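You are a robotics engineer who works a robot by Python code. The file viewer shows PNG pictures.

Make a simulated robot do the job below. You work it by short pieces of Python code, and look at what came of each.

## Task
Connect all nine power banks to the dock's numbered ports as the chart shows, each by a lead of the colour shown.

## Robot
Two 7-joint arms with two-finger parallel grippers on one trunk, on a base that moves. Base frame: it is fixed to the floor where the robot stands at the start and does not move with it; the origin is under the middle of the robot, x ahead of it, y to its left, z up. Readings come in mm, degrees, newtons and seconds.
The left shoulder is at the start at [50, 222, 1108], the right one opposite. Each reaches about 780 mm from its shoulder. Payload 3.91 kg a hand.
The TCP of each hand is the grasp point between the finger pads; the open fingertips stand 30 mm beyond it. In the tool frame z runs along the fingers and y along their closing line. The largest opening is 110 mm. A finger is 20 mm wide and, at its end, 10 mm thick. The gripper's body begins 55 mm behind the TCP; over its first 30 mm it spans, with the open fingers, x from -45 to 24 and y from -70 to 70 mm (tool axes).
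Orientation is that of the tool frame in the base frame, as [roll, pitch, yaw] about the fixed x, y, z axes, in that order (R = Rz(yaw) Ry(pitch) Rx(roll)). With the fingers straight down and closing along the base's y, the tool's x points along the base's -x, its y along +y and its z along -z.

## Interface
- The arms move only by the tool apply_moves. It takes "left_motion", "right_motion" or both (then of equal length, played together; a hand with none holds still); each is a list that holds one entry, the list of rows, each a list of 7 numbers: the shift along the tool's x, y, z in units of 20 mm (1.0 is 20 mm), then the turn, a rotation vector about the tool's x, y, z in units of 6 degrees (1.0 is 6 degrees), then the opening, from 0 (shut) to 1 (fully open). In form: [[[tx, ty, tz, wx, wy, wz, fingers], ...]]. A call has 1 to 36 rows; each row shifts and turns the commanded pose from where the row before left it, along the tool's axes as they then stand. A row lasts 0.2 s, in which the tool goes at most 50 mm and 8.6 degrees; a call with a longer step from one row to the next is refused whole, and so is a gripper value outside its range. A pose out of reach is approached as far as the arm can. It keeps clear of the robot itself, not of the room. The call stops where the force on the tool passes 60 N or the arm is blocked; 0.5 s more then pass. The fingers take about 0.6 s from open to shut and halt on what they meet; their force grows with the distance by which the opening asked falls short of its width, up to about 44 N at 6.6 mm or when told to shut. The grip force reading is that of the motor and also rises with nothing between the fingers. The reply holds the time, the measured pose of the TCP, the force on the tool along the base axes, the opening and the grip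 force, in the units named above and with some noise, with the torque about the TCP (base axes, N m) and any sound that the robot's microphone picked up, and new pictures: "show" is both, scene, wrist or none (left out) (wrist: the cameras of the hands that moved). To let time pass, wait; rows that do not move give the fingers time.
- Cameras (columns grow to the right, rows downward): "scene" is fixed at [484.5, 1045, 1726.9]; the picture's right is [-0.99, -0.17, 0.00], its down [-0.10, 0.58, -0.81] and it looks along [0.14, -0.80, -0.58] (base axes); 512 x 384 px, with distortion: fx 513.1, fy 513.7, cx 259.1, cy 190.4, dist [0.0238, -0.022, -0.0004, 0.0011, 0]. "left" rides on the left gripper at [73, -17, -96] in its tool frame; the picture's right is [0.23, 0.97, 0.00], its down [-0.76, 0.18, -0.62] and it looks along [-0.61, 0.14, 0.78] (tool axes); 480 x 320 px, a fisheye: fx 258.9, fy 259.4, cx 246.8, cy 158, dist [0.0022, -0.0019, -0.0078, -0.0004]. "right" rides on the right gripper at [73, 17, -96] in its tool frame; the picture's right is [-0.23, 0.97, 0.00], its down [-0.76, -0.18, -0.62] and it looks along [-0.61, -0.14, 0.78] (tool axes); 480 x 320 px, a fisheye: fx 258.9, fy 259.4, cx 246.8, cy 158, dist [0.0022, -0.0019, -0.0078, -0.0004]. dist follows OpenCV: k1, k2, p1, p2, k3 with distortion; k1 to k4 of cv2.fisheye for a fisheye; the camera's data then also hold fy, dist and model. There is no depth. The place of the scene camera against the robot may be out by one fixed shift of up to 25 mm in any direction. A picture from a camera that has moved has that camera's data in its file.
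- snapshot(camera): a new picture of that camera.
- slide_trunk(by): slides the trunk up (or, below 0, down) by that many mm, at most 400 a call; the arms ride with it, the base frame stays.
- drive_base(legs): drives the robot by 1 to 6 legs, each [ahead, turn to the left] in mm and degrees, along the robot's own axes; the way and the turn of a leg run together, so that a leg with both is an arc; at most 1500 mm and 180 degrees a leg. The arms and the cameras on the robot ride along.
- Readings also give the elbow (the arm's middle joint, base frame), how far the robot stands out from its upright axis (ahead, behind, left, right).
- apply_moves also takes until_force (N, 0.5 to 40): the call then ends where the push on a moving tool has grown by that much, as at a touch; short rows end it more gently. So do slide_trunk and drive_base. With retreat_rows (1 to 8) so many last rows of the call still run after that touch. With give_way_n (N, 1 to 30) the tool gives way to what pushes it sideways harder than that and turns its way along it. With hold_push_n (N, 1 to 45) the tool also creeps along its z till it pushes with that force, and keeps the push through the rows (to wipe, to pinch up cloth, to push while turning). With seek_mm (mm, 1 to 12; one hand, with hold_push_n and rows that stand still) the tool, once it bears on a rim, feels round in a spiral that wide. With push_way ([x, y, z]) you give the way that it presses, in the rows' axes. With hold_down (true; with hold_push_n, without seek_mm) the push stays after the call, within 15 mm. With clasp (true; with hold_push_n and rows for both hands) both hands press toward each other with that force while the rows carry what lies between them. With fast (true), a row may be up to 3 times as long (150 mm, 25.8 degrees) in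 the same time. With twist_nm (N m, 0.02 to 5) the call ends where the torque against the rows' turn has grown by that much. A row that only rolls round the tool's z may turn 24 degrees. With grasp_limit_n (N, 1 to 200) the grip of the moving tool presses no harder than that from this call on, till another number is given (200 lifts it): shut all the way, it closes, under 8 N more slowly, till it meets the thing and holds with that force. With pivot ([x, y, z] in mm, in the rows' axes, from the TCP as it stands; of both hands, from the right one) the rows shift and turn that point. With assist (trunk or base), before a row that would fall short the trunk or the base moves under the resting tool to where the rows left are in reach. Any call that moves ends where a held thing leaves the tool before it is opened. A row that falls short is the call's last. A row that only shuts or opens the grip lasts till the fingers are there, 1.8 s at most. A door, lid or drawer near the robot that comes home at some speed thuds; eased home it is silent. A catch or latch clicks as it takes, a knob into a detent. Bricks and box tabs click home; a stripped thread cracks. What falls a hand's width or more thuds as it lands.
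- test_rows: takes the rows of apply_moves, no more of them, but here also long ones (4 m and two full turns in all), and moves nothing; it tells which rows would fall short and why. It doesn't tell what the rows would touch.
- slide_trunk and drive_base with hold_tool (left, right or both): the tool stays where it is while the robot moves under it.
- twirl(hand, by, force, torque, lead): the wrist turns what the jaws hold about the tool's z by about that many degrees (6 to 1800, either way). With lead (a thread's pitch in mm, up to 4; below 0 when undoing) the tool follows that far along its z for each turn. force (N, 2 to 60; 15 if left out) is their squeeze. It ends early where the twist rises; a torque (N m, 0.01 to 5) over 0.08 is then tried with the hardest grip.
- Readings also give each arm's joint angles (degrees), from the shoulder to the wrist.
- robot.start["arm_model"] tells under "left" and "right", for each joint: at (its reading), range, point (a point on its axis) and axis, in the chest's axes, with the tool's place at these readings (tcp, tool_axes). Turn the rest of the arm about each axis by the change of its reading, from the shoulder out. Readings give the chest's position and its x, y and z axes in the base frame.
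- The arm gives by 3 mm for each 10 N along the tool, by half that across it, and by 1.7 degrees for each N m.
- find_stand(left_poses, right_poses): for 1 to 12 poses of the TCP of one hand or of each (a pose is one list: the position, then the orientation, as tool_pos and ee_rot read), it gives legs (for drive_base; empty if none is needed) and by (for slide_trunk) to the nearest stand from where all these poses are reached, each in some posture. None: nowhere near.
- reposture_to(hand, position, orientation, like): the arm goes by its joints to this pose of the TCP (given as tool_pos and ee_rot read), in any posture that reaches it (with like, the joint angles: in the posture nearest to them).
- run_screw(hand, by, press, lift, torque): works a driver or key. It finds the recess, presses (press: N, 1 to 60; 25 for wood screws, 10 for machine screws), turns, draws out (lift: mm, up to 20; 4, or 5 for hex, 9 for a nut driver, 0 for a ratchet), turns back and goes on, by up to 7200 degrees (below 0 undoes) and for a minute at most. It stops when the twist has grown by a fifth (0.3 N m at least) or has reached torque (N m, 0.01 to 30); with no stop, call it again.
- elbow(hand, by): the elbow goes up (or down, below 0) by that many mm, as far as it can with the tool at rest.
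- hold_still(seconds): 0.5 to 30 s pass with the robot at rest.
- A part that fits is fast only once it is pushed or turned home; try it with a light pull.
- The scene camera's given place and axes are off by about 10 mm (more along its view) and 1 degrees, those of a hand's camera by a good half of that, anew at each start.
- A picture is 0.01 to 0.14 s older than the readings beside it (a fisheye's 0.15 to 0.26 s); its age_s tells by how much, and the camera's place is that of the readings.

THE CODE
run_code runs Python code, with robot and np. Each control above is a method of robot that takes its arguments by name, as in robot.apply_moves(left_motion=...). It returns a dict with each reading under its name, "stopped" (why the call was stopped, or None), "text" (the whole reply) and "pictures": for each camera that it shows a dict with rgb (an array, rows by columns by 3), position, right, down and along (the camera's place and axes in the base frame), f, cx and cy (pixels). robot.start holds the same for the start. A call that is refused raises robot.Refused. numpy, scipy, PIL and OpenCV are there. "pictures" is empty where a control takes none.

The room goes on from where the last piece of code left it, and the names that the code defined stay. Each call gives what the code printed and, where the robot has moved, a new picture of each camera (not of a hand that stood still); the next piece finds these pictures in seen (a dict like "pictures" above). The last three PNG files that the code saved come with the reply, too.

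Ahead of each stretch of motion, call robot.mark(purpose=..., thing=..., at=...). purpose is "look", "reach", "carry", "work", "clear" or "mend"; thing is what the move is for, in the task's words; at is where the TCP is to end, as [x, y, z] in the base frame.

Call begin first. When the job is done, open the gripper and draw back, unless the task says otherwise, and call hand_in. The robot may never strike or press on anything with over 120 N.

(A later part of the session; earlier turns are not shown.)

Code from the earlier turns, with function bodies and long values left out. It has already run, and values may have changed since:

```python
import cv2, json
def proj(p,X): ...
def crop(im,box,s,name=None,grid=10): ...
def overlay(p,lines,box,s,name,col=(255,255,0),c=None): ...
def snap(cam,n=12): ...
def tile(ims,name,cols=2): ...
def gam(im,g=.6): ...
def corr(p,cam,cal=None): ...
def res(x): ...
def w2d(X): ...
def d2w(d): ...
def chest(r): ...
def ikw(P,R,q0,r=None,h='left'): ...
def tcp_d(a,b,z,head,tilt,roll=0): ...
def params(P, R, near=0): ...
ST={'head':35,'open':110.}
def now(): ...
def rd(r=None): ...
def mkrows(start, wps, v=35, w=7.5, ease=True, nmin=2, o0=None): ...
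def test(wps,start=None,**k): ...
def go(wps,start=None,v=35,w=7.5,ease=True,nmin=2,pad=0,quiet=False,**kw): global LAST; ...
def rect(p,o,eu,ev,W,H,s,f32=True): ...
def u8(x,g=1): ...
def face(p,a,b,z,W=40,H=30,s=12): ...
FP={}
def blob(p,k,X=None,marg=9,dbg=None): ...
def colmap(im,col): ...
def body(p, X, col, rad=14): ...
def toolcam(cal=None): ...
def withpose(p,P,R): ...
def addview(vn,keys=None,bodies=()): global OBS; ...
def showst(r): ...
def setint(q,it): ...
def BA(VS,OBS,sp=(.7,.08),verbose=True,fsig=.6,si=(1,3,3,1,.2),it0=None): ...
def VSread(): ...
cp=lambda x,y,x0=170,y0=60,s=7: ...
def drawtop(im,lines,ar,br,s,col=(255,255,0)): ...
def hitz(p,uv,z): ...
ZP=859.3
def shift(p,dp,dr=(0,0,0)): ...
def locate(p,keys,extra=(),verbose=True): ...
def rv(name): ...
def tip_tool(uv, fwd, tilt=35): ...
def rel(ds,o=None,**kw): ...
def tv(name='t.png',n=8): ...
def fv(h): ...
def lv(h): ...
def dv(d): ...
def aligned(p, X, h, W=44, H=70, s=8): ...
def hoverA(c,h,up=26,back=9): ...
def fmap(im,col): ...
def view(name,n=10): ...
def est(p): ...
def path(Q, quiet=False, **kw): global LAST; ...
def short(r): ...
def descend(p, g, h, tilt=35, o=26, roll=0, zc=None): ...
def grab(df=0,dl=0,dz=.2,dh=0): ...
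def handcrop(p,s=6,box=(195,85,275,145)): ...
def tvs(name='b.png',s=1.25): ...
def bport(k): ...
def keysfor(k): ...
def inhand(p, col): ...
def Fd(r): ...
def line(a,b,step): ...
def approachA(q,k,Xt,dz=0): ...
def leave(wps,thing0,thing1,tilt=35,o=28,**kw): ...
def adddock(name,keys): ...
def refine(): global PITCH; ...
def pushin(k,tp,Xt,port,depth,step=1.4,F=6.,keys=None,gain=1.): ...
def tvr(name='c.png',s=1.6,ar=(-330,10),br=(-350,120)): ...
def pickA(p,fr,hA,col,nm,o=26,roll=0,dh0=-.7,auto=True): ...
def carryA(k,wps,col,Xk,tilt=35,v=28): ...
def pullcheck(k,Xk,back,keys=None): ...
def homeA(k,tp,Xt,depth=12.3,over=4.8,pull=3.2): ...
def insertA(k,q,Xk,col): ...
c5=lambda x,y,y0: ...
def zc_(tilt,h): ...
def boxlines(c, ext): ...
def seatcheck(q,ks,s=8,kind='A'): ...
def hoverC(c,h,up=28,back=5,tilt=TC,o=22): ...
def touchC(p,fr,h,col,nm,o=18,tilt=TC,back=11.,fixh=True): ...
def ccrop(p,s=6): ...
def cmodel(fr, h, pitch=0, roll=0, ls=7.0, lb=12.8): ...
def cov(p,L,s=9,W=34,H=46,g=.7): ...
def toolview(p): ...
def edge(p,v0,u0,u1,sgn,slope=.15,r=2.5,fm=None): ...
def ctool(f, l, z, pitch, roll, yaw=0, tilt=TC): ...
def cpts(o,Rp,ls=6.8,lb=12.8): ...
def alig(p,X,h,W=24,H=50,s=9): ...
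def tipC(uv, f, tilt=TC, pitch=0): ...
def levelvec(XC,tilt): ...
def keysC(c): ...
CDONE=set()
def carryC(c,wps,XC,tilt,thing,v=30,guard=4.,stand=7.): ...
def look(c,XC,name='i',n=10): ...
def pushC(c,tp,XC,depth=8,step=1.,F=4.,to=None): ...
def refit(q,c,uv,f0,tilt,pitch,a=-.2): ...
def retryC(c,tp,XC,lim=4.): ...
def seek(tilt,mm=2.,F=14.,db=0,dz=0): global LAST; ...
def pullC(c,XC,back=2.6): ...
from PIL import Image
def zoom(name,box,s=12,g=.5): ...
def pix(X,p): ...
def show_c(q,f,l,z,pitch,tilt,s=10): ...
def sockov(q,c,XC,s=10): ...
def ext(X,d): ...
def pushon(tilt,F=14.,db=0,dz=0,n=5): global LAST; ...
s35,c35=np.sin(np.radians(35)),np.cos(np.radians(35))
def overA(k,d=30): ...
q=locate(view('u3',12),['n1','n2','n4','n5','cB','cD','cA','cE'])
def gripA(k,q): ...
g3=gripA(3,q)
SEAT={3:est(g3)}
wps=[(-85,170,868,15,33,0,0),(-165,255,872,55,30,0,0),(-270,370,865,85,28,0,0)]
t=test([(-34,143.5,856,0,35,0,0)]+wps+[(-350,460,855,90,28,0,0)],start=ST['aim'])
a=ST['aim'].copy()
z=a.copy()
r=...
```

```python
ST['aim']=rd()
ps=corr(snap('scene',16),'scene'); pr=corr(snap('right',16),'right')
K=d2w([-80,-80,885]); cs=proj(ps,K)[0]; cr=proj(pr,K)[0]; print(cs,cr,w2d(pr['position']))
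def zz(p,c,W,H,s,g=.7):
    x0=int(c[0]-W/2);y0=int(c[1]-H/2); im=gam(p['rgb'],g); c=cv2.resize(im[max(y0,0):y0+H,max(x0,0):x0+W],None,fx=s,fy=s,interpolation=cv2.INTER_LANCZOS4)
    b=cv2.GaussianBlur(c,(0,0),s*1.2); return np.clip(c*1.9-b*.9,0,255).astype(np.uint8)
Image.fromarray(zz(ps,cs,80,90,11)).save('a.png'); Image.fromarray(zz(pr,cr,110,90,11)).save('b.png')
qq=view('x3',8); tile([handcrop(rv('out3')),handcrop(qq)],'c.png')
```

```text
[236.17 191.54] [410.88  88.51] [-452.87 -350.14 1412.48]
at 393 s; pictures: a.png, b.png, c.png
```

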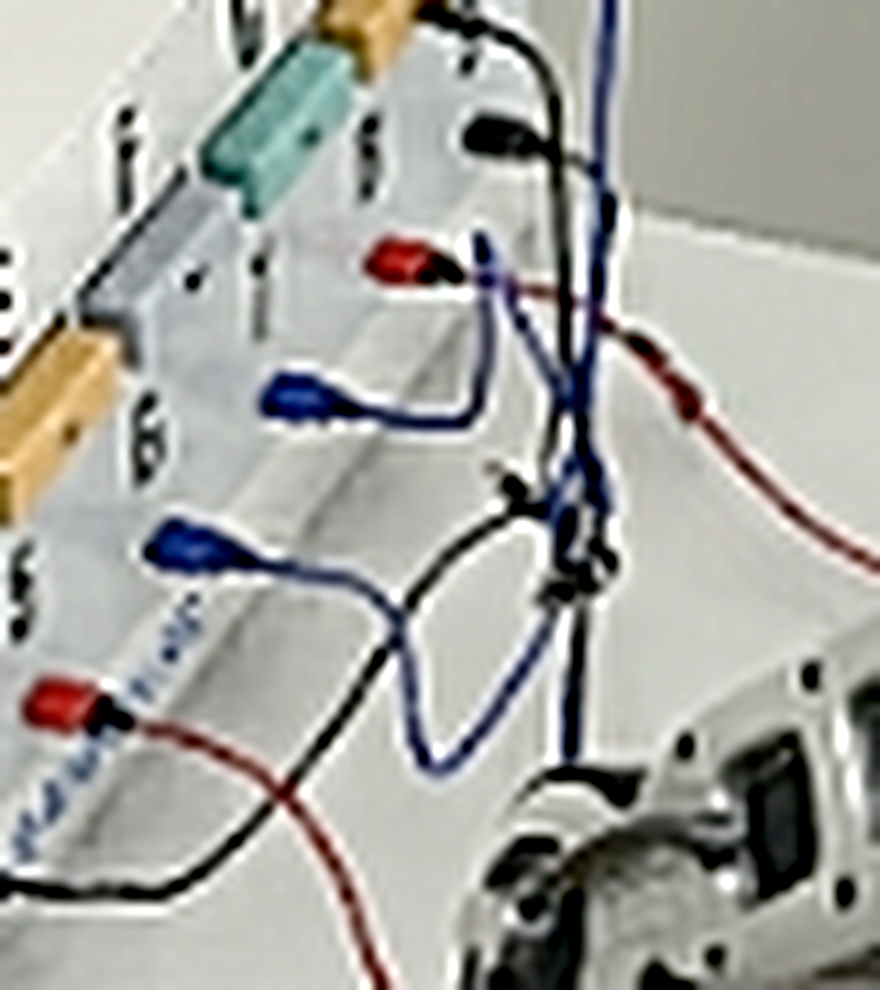

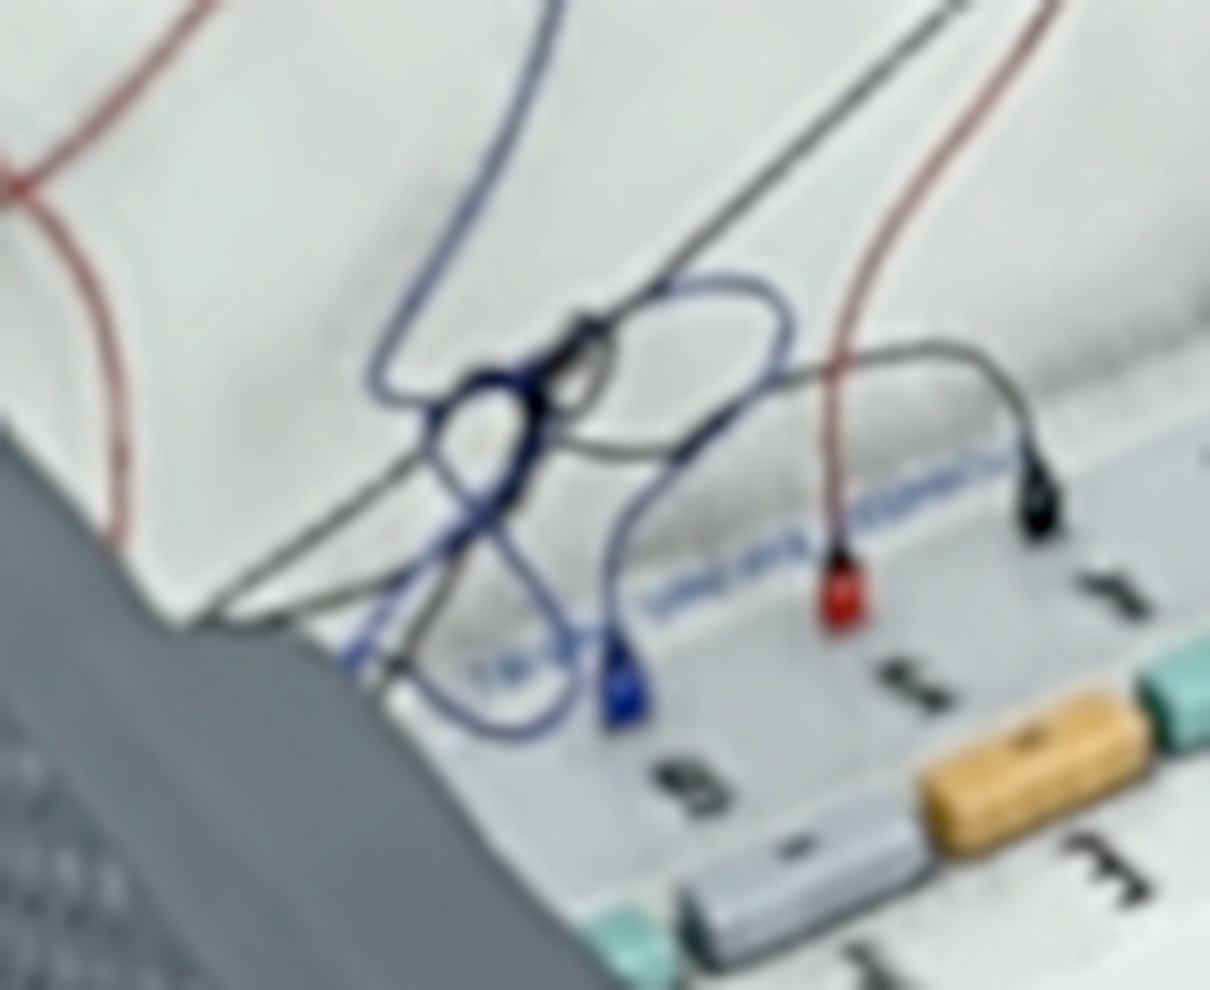

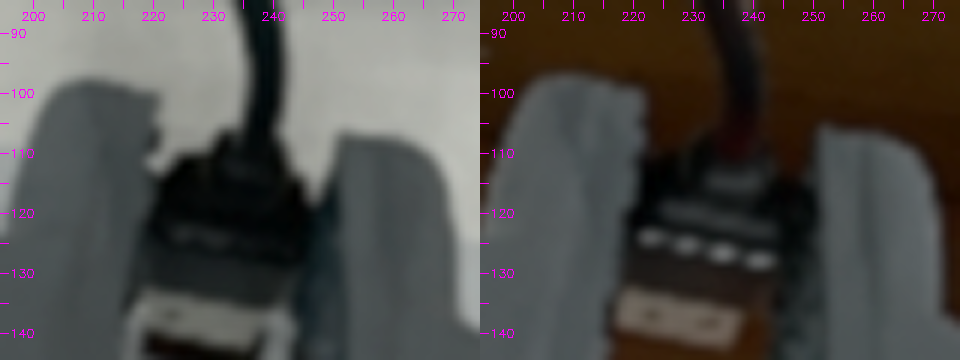

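```python
a=ST['aim'].copy()
r=go([(-250,322,862,83,28,0,0)],start=a,v=25,quiet=True); short(r)
ps=corr(snap('scene',10),'scene'); pr=corr(snap('right',10),'right')
i1=[zz(ps,cs,80,90,7),zz(pr,cr,110,90,7)]
r=go([(-290,318,850,88,28,0,0),(-345,335,845,92,28,0,0)],start=ST['aim'],v=15,quiet=True,until_force=7.); short(r)
if r['stopped']: ST['aim']=rd()
ps=corr(snap('scene',10),'scene'); pr=corr(snap('right',10),'right')
tile(i1+[zz(ps,cs,80,90,7),zz(pr,cr,110,90,7)],'a.png')
```

```text
t 393.6 read [-249.75  324.07  860.99   83.37   28.3     0.18] F [ 0.22  0.87 -0.2 ] w 14.8 43.9 q [ 38 104 -82 110  54 -59 127] []
t 399.2 read [-341.41  332.82  843.34   92.52   28.1    -0.09] F [ 3.33 -4.09 -0.1 ] w 14.8 44.1 q [ 34 111 -93 118  46 -51 145] []
at 400 s; pictures: scene, left, a.png
```

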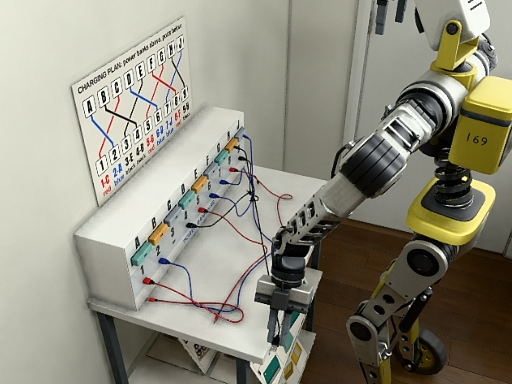

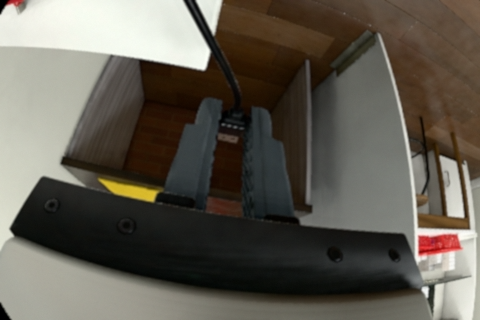

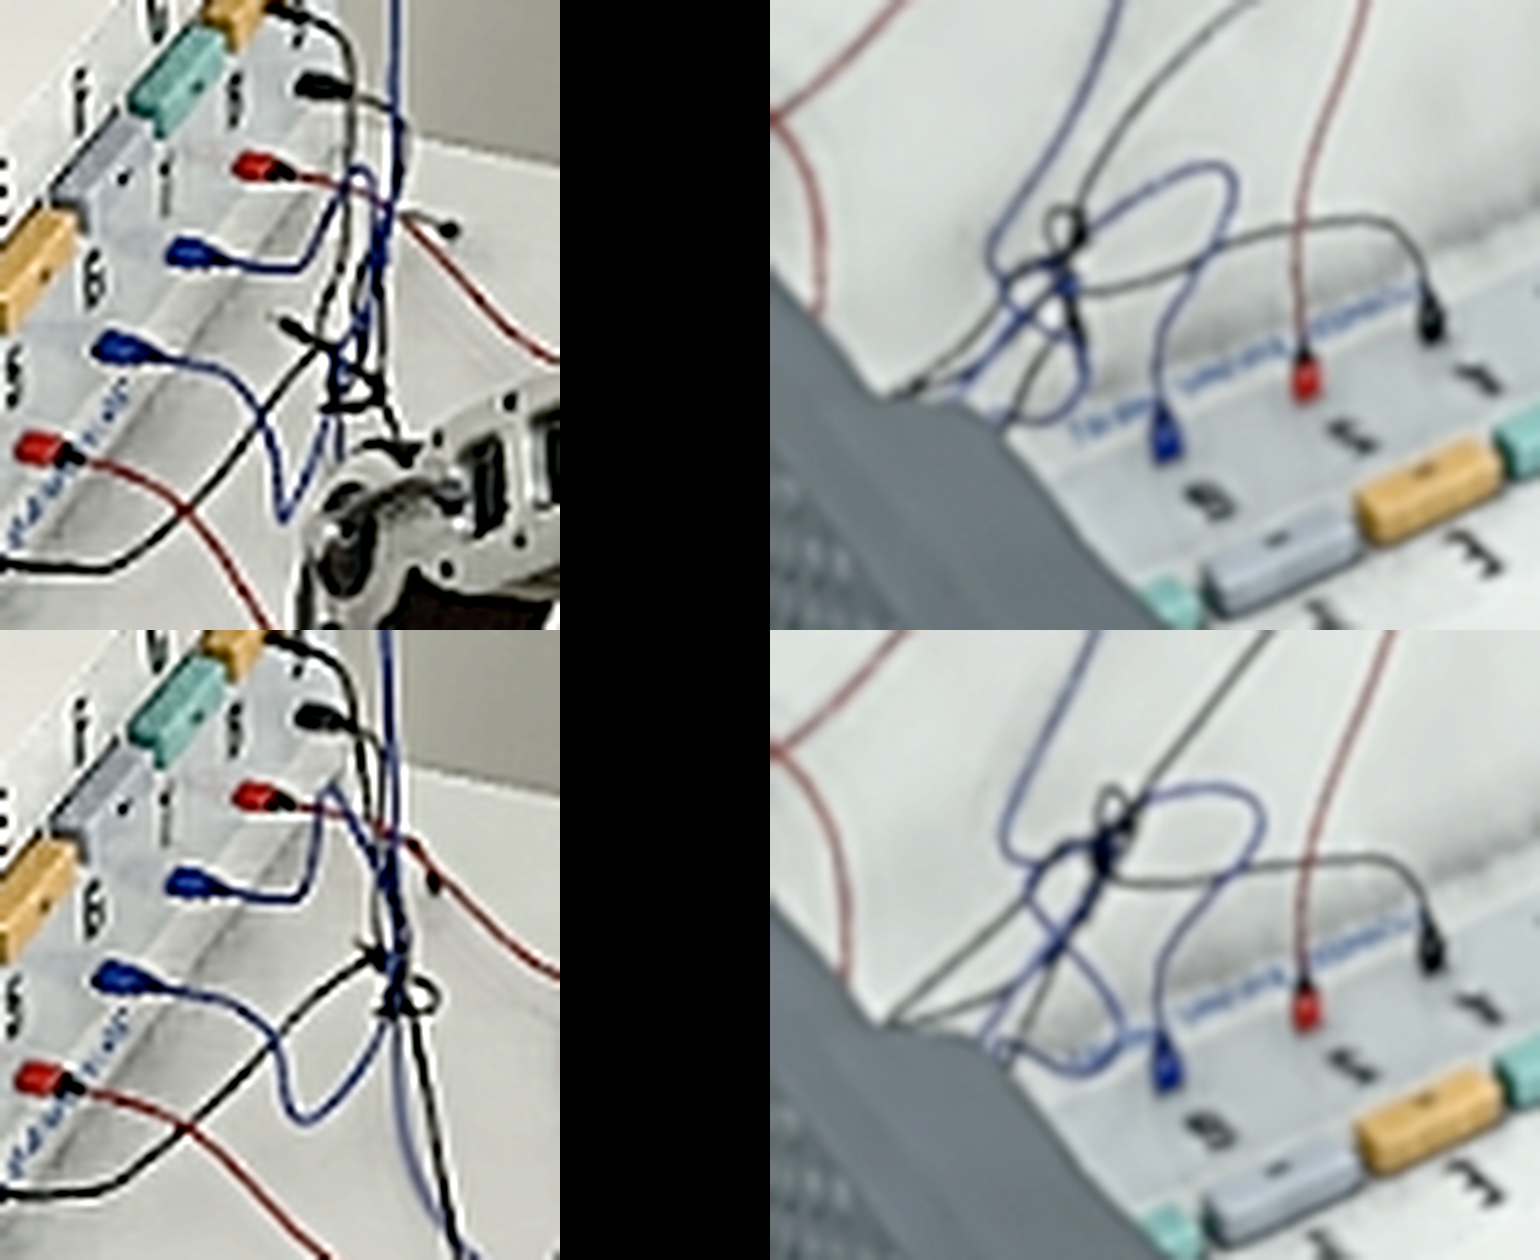

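```python
a=ST['aim'].copy(); z=a.copy(); z[:3]+=np.array([-.45,.88,.1])*36
r=path([(*x,0) for x in line(a,z,3)],until_force=5.)
if r['stopped']: ST['aim']=rd()
ps=corr(snap('scene',10),'scene'); pr=corr(snap('right',10),'right')
tile([zz(ps,cs,80,100,8),zz(pr,cr,110,100,8)],'a.png')
```

```text
t 402.7 read [-360.5   365.09  846.26   92.47   28.2     0.  ] F [ 1.55 -2.94 -0.1 ] w 14.8 43.9 q [ 32 114 -96 114  47 -44 142] ['heard: pop']
at 404 s; pictures: scene, left, a.png
```

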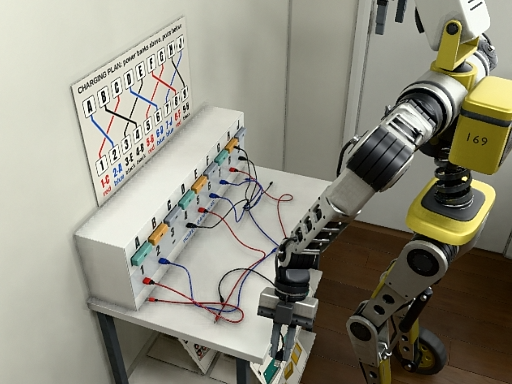

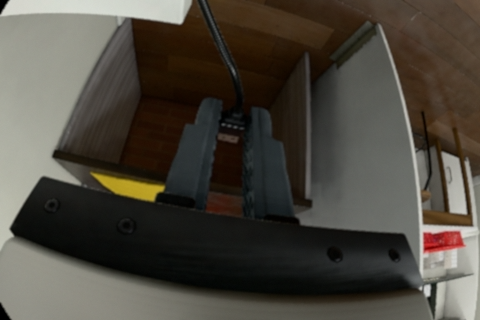

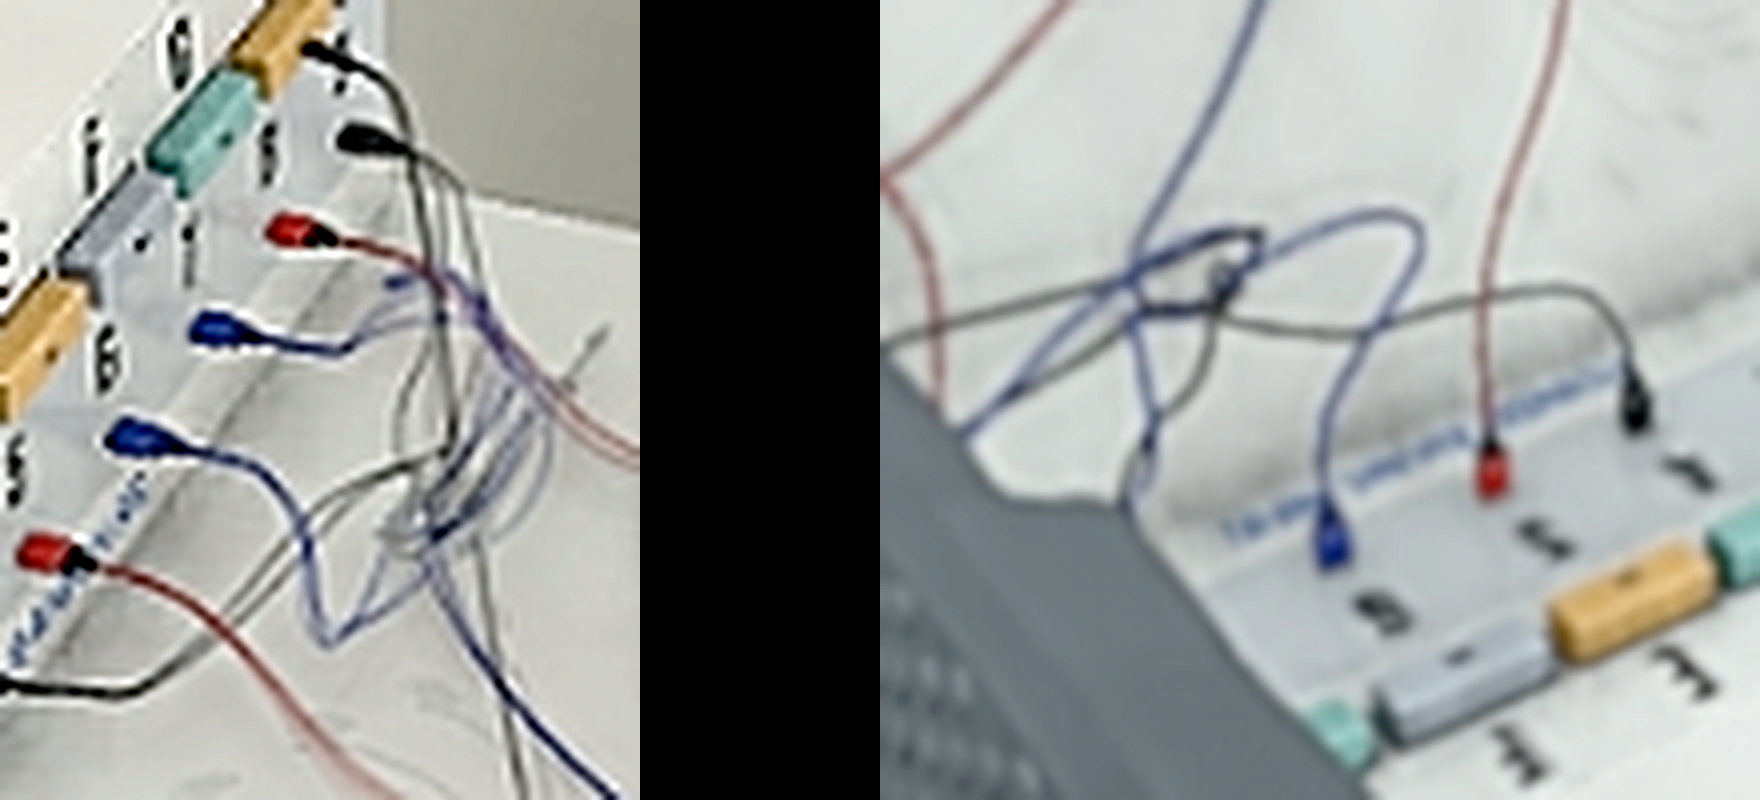

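```python
CDONE.discard('J')
ps=tvs('b.png',s=1.6); pr=tvr('c.png',s=2.2,ar=(-300,10),br=(-350,250))
Image.fromarray(zz(ps,(225,235),210,230,5)).save('a.png')
```

```text
at 405 s; pictures: b.png, c.png, a.png
```

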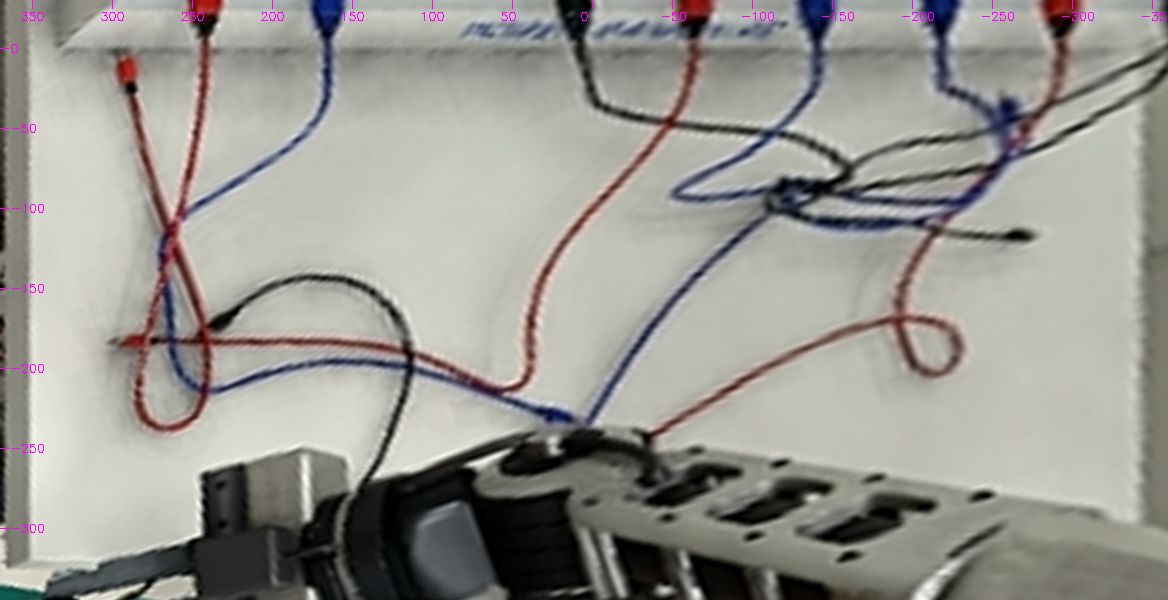

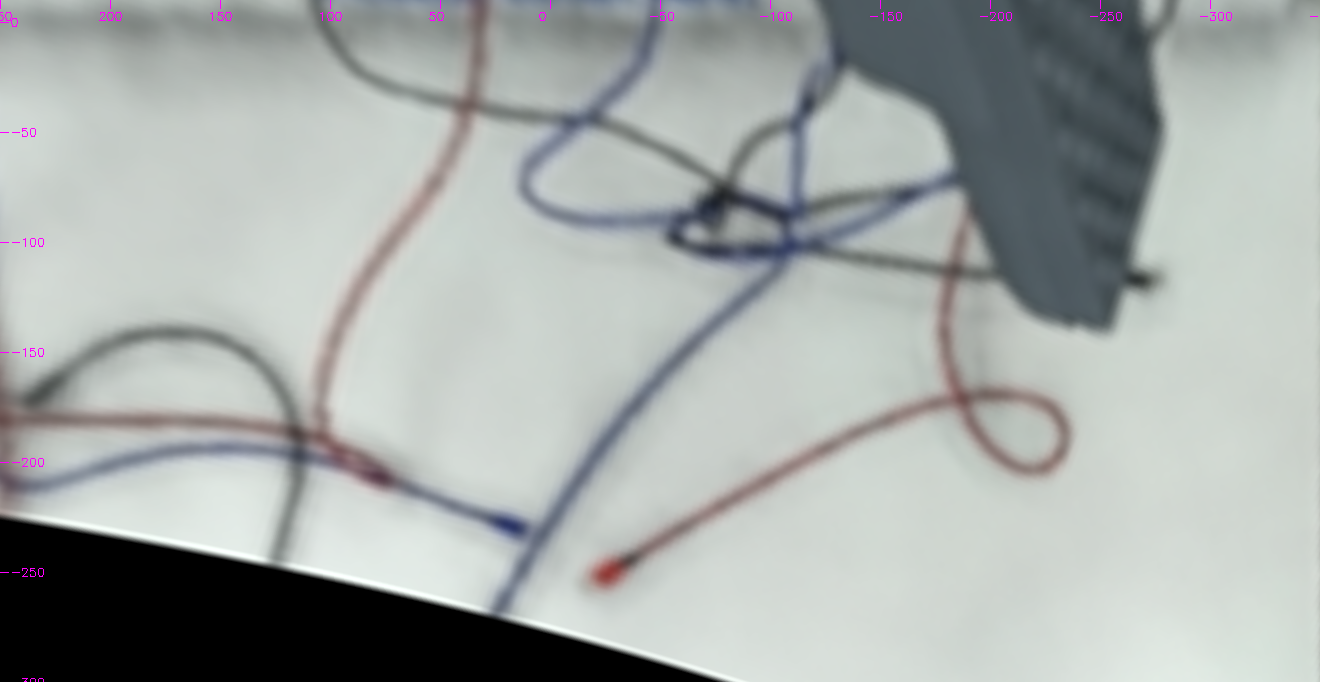

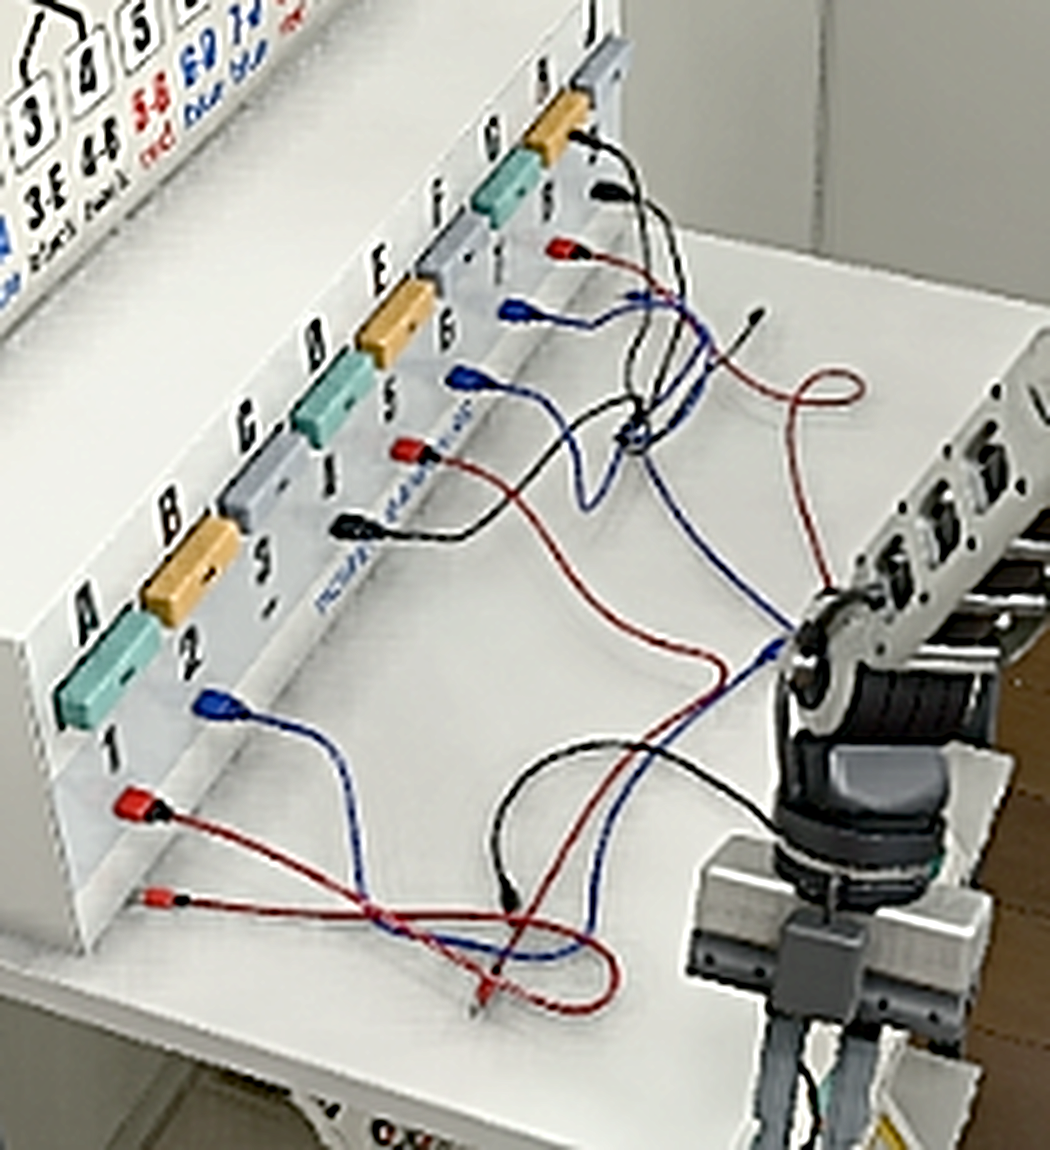

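```python
ST['aim']=np.r_[rd()[:3],92.3,28,0]
def backA(k,wps,thing):
    S=SEAT[k]; b=S[1]-2.0; z=S[2]+.5; T=S[4]
    wps=wps+[(-62,b+2,z+2.5,0,T,0,0),(-44,b,z,0,T,0,0),(-29,b,z,0,T,0,0)]
    t=test(wps,start=ST['aim'],v=32,w=7)
    if 'every row' not in t['text']: return None
    robot.mark(purpose='carry',thing=thing,at=tcp_d(*S)[0].round().tolist())
    r=go(wps,start=ST['aim'],v=32,w=7,pad=1,quiet=True); short(r)
    q=locate(view('ra%d'%k,12),keysfor(k)); print('true',est(q),'seat',S); return q
q=backA(3,[(-295,315,885,68,30,0,0),(-195,240,895,32,33,0,0),(-105,168,872,7,34,0,0)],'black lead, large plug back to port 3')
tvs('b.png',s=1.6); tile([handcrop(rv('out3')),handcrop(q)],'a.png')
```

```text
17 rows every row is in reach
t 408.9 read [-26.96 144.09 855.69   0.33  34.2    0.08] F [ 0.57  0.22 -0.2 ] w 14.8 44.0 q [ 32  80 -58  96  50 -39  49] []
locate ['n5'] dp [0.57 0.65 0.1 ] [-0.    0.    0.01] res [0.02 0.01]
true [-26.42 144.1  855.34   0.31  34.15   0.07] seat [-11.06 143.48 855.9    0.18  34.38   0.01]
at 409 s; pictures: scene, left, b.png, a.png
```

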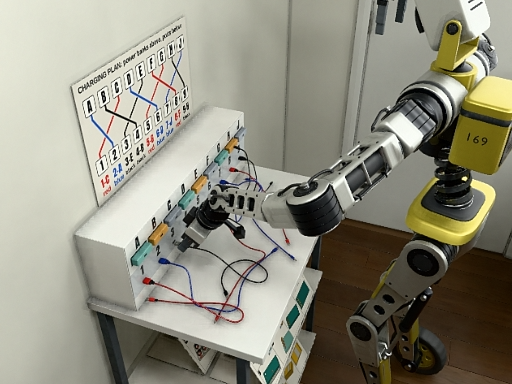

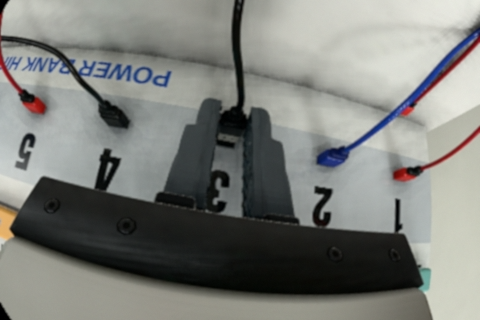

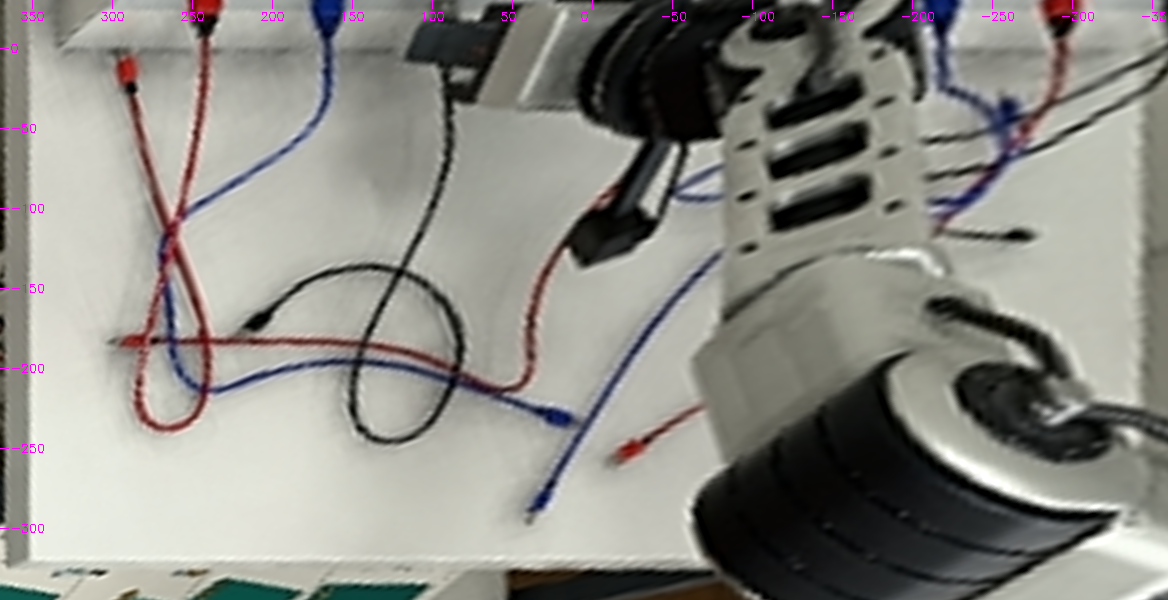

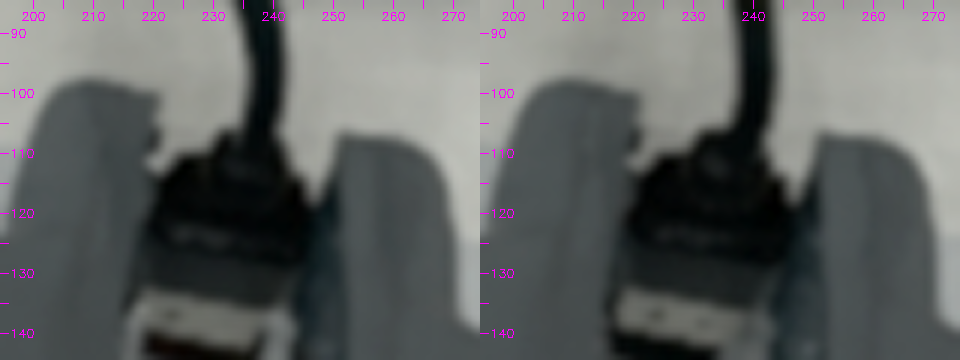

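```python
def portov(q,k,s=9):
    S=np.array([0,bport(k),ZP]); S=FP.get('p%d'%k,S); cs_=[d2w(S+np.array([0,y,z])) for y,z in [(6.3,2.5),(-6.3,2.5),(-6.3,-2.5),(6.3,-2.5)]]
    L=[(cs_[i],cs_[(i+1)%4]) for i in range(4)]
    box=(205,120,255,170); im=crop(gam(q['rgb'],.7),box,s,grid=5); return [im.copy(),overlay(q,L,np.array(box),s,None,c=im)]
qo=locate(rv('out3'),keysfor(3)); print(est(qo),FP.get('p3'))
tile(portov(qo,3)+portov(q,3)+seatcheck(qo,[1,2,4,5],s=10)+seatcheck(q,[1,2,4,5],s=10),'a.png',4)
```

```text
locate ['n1', 'n2', 'n4', 'n5'] dp [-0.13  2.13 -0.08] [-0.13  0.03  0.07] res [ 0.14 -0.02 -0.06 -0.04  0.02 -0.45 -0.    0.69]
[-33.5  142.23 856.56   0.02  34.51  -0.2 ] [  0.   144.15 859.3 ]
at 409 s; pictures: a.png
```

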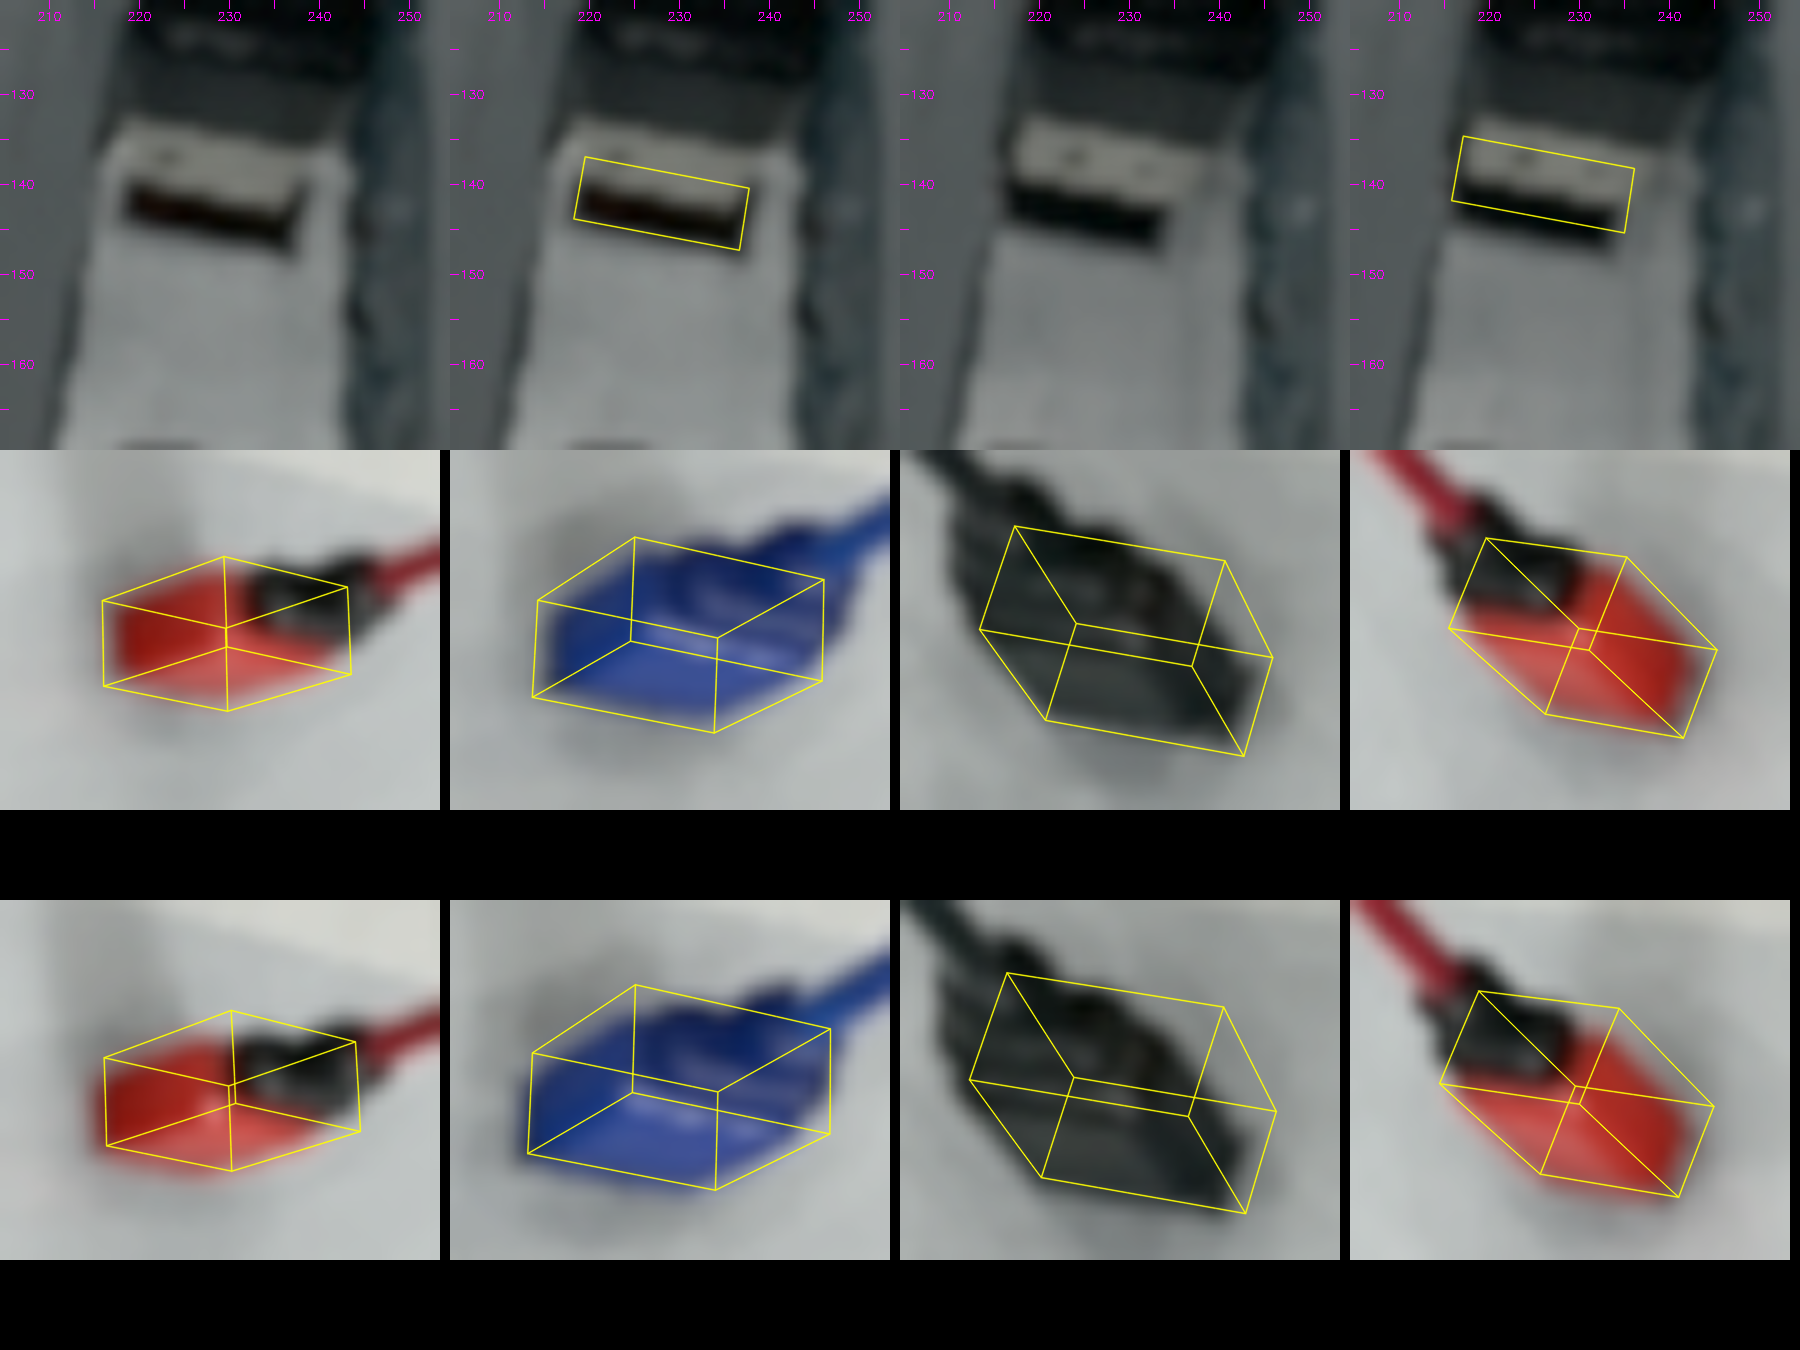

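```python
robot.mark(purpose='work',thing='push the black lead back into port 3',at=tcp_d(*SEAT[3])[0].round().tolist())
a=ST['aim'].copy(); m=a+[1.5,-1.7,1.7,0,0,0]; z=m.copy(); z[0]=a[0]+15
r=path([(*x,0) for x in line(a,m,1.5)+line(m,z,1.4)],until_force=7.)
q=locate(view('i'),keysfor(3)); print(est(q)); tile(portov(q,3),'a.png')
```

```text
t 411.6 read [-16.9  142.15 855.87   0.23  33.8    0.08] F [-5.85 -0.84 -0.5 ] w 14.8 43.7 q [ 33  78 -57  93  52 -40  46] []
locate ['n1', 'n2', 'n4'] dp [-0.76  2.61 -0.1 ] [-0.04  0.01  0.04] res [ 0.12 -0.06 -0.07 -0.    0.03  0.05]
[-17.45 144.1  856.12   0.27  33.77   0.07]
at 412 s; pictures: scene, left, a.png
```

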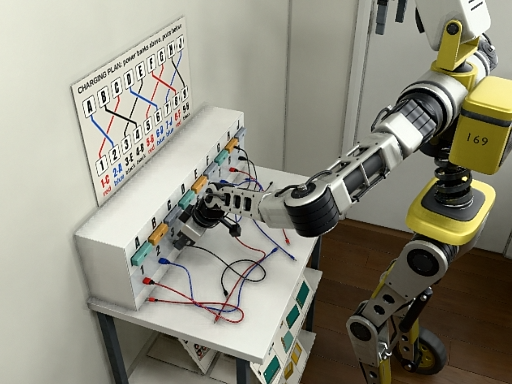

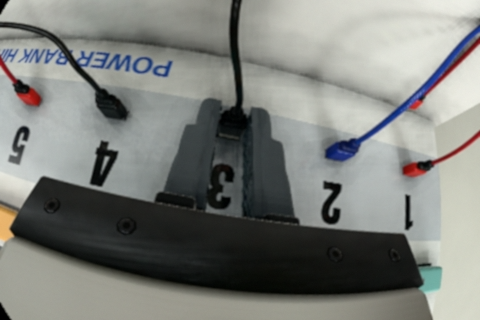

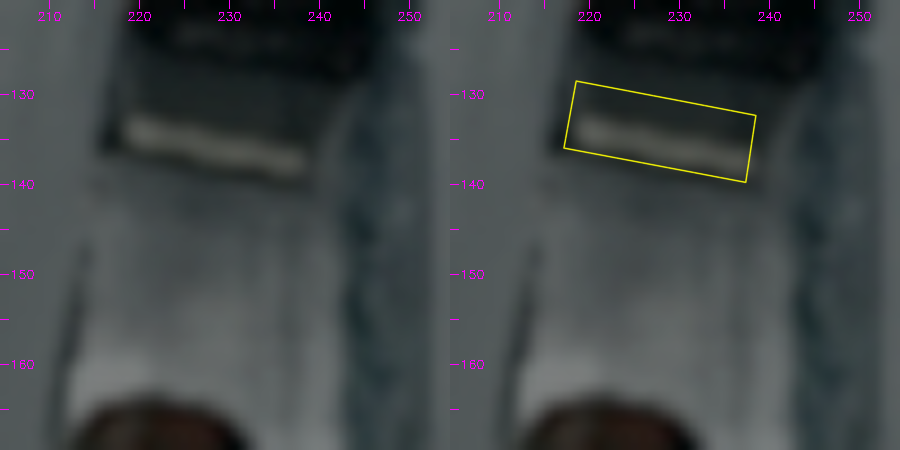

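```python
def homeA2(k,togo):
    a0=ST['aim'].copy(); z=a0.copy(); z[0]+=togo+3.0
    r=path([(*x,0) for x in line(a0,z,1.2)],until_force=18.)
    if r['stopped'] or 'snap' not in r['text']: return False
    a0=ST['aim'].copy(); z=a0.copy(); z[0]-=-Fd(r)[0]/2.6+2.6
    r=path([(*x,0) for x in line(a0,z,2.5)+[z]]); ST['pull']=1.5
    q=locate(view('j'),keysfor(k)); print(est(q),'seat',SEAT[k]); return True
ok=homeA2(3,6.4); print(ok)
tvs('b.png',s=1.6); tvr('c.png',s=2.2,ar=(-300,10),br=(-350,250))
```

```text
t 413.5 read [ -9.74 142.05 856.28   0.24  33.5    0.25] F [-13.81   0.52   2.6 ] w 14.8 43.7 q [ 34  77 -57  91  54 -42  44] ['heard: snap']
t 414.6 read [ -9.77 142.11 856.09   0.23  34.2    0.08] F [ 2.86 -0.92 -1.9 ] w 14.8 43.5 q [ 34  77 -57  92  52 -40  45] []
locate ['n1', 'n2', 'n4'] dp [-0.82  2.36 -0.15] [ 0.01 -0.    0.03] res [ 0.11  0.04 -0.07 -0.02  0.04 -0.01]
[-10.58 144.13 855.97   0.22  34.21   0.08] seat [-11.06 143.48 855.9    0.18  34.38   0.01]
True
at 415 s; pictures: scene, left, b.png, c.png
```

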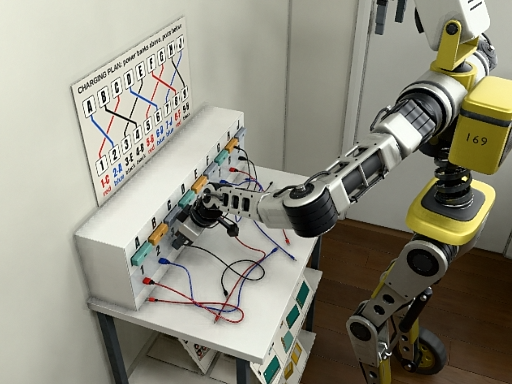

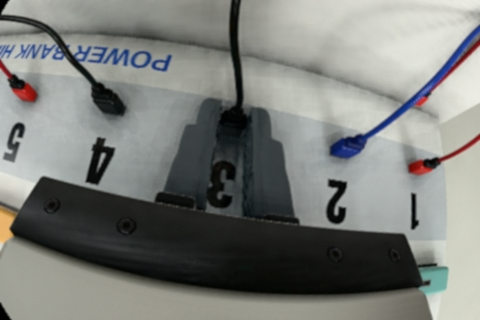

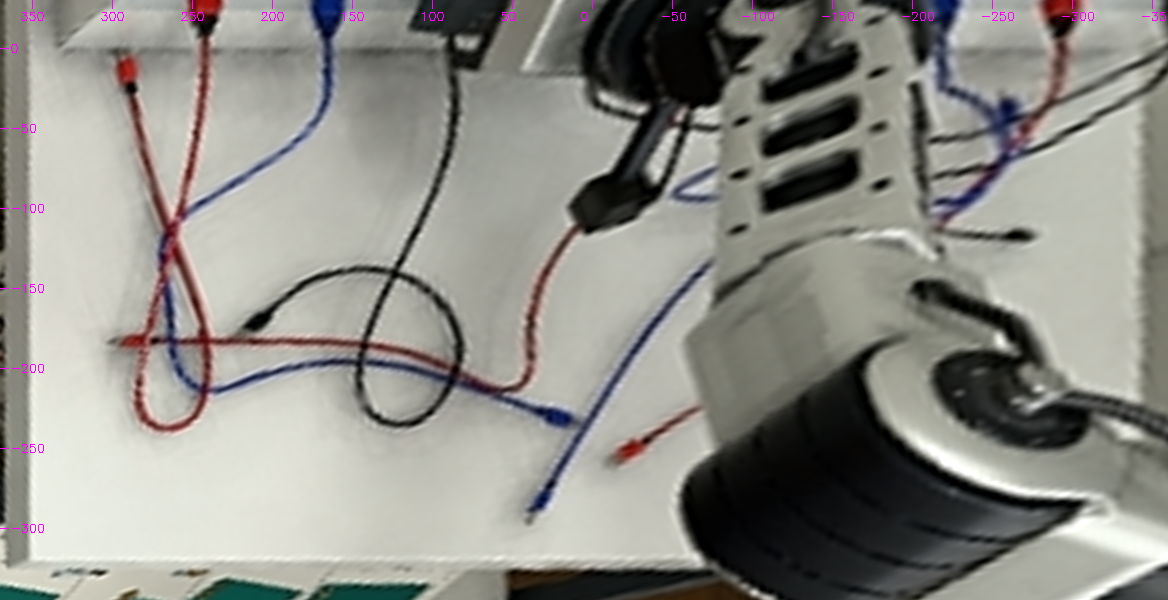

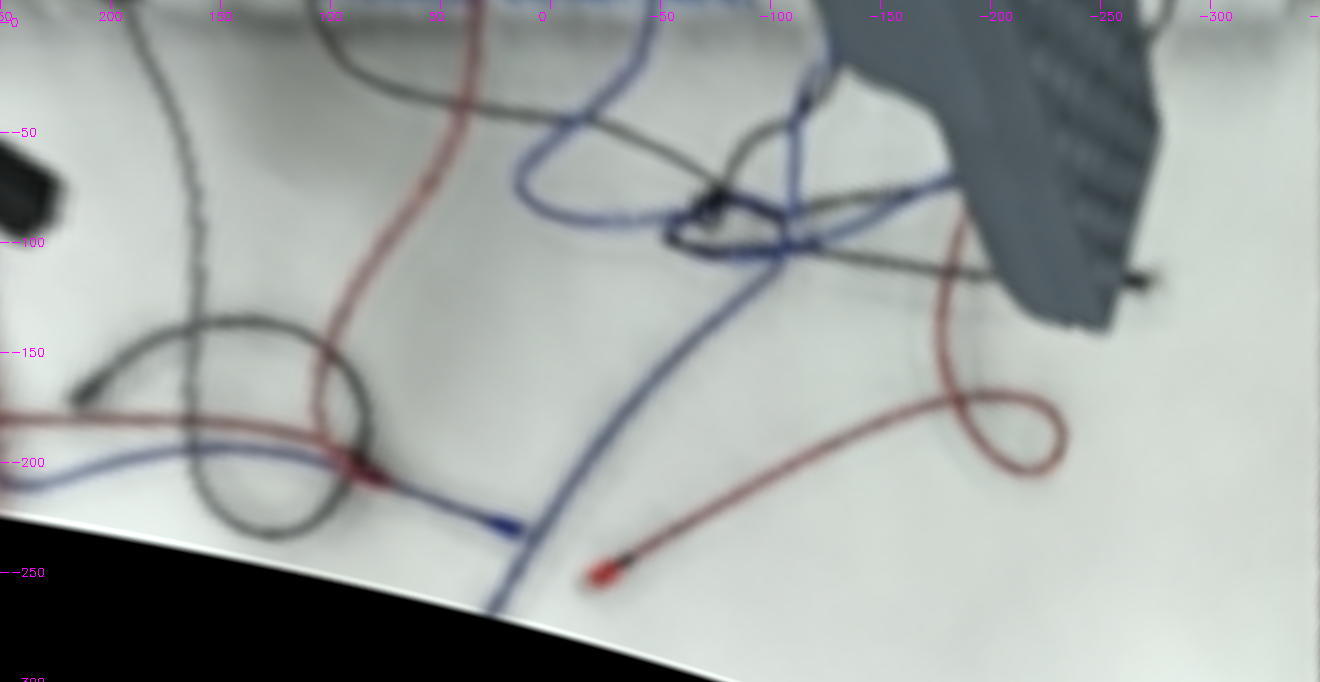

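```python
ST['aim']=np.r_[rd()[:3]+[-1,0,0],0,34.3,0]; ST['pull']=1.0
a0=ST['aim'].copy()
wps=[(-80,90,915,0,20,0,60),(-130,-20,925,0,5,0,100),(-135,-88,905,0,0,0,108)]
w0=(a0[0]-38*s35-2,a0[1],a0[2]+38*c35,0,34.3,0,28)
t=test([w0]+wps,start=a0)
robot.mark(purpose='clear',thing='black lead in port 3',at=tcp_d(*w0[:6])[0].round().tolist())
a1=a0+[.7,0,0,0,0,0]; path([(*a1,22),(*a1,28)],quiet=True)
robot.mark(purpose='look',thing='the remaining tangle, to see what the port-4 lead is wound round',at=tcp_d(*wps[-1][:6])[0].round().tolist())
r=go([w0]+wps,start=ST['aim'],pad=1,quiet=True); short(r)
p=view('knot6',24); Image.fromarray(zoom('knot6',(110,20,370,200),6,.6)).save('a.png')
```

```text
11 rows every row is in reach
t 418.2 read [-135.69  -88.38  904.8     0.27   -0.1     0.2 ] F [ 0.24 -0.66  0.5 ] w 105.9 0.1 q [ 53  50 -58 105  68 -98  63] []
at 418 s; pictures: scene, left, a.png
```

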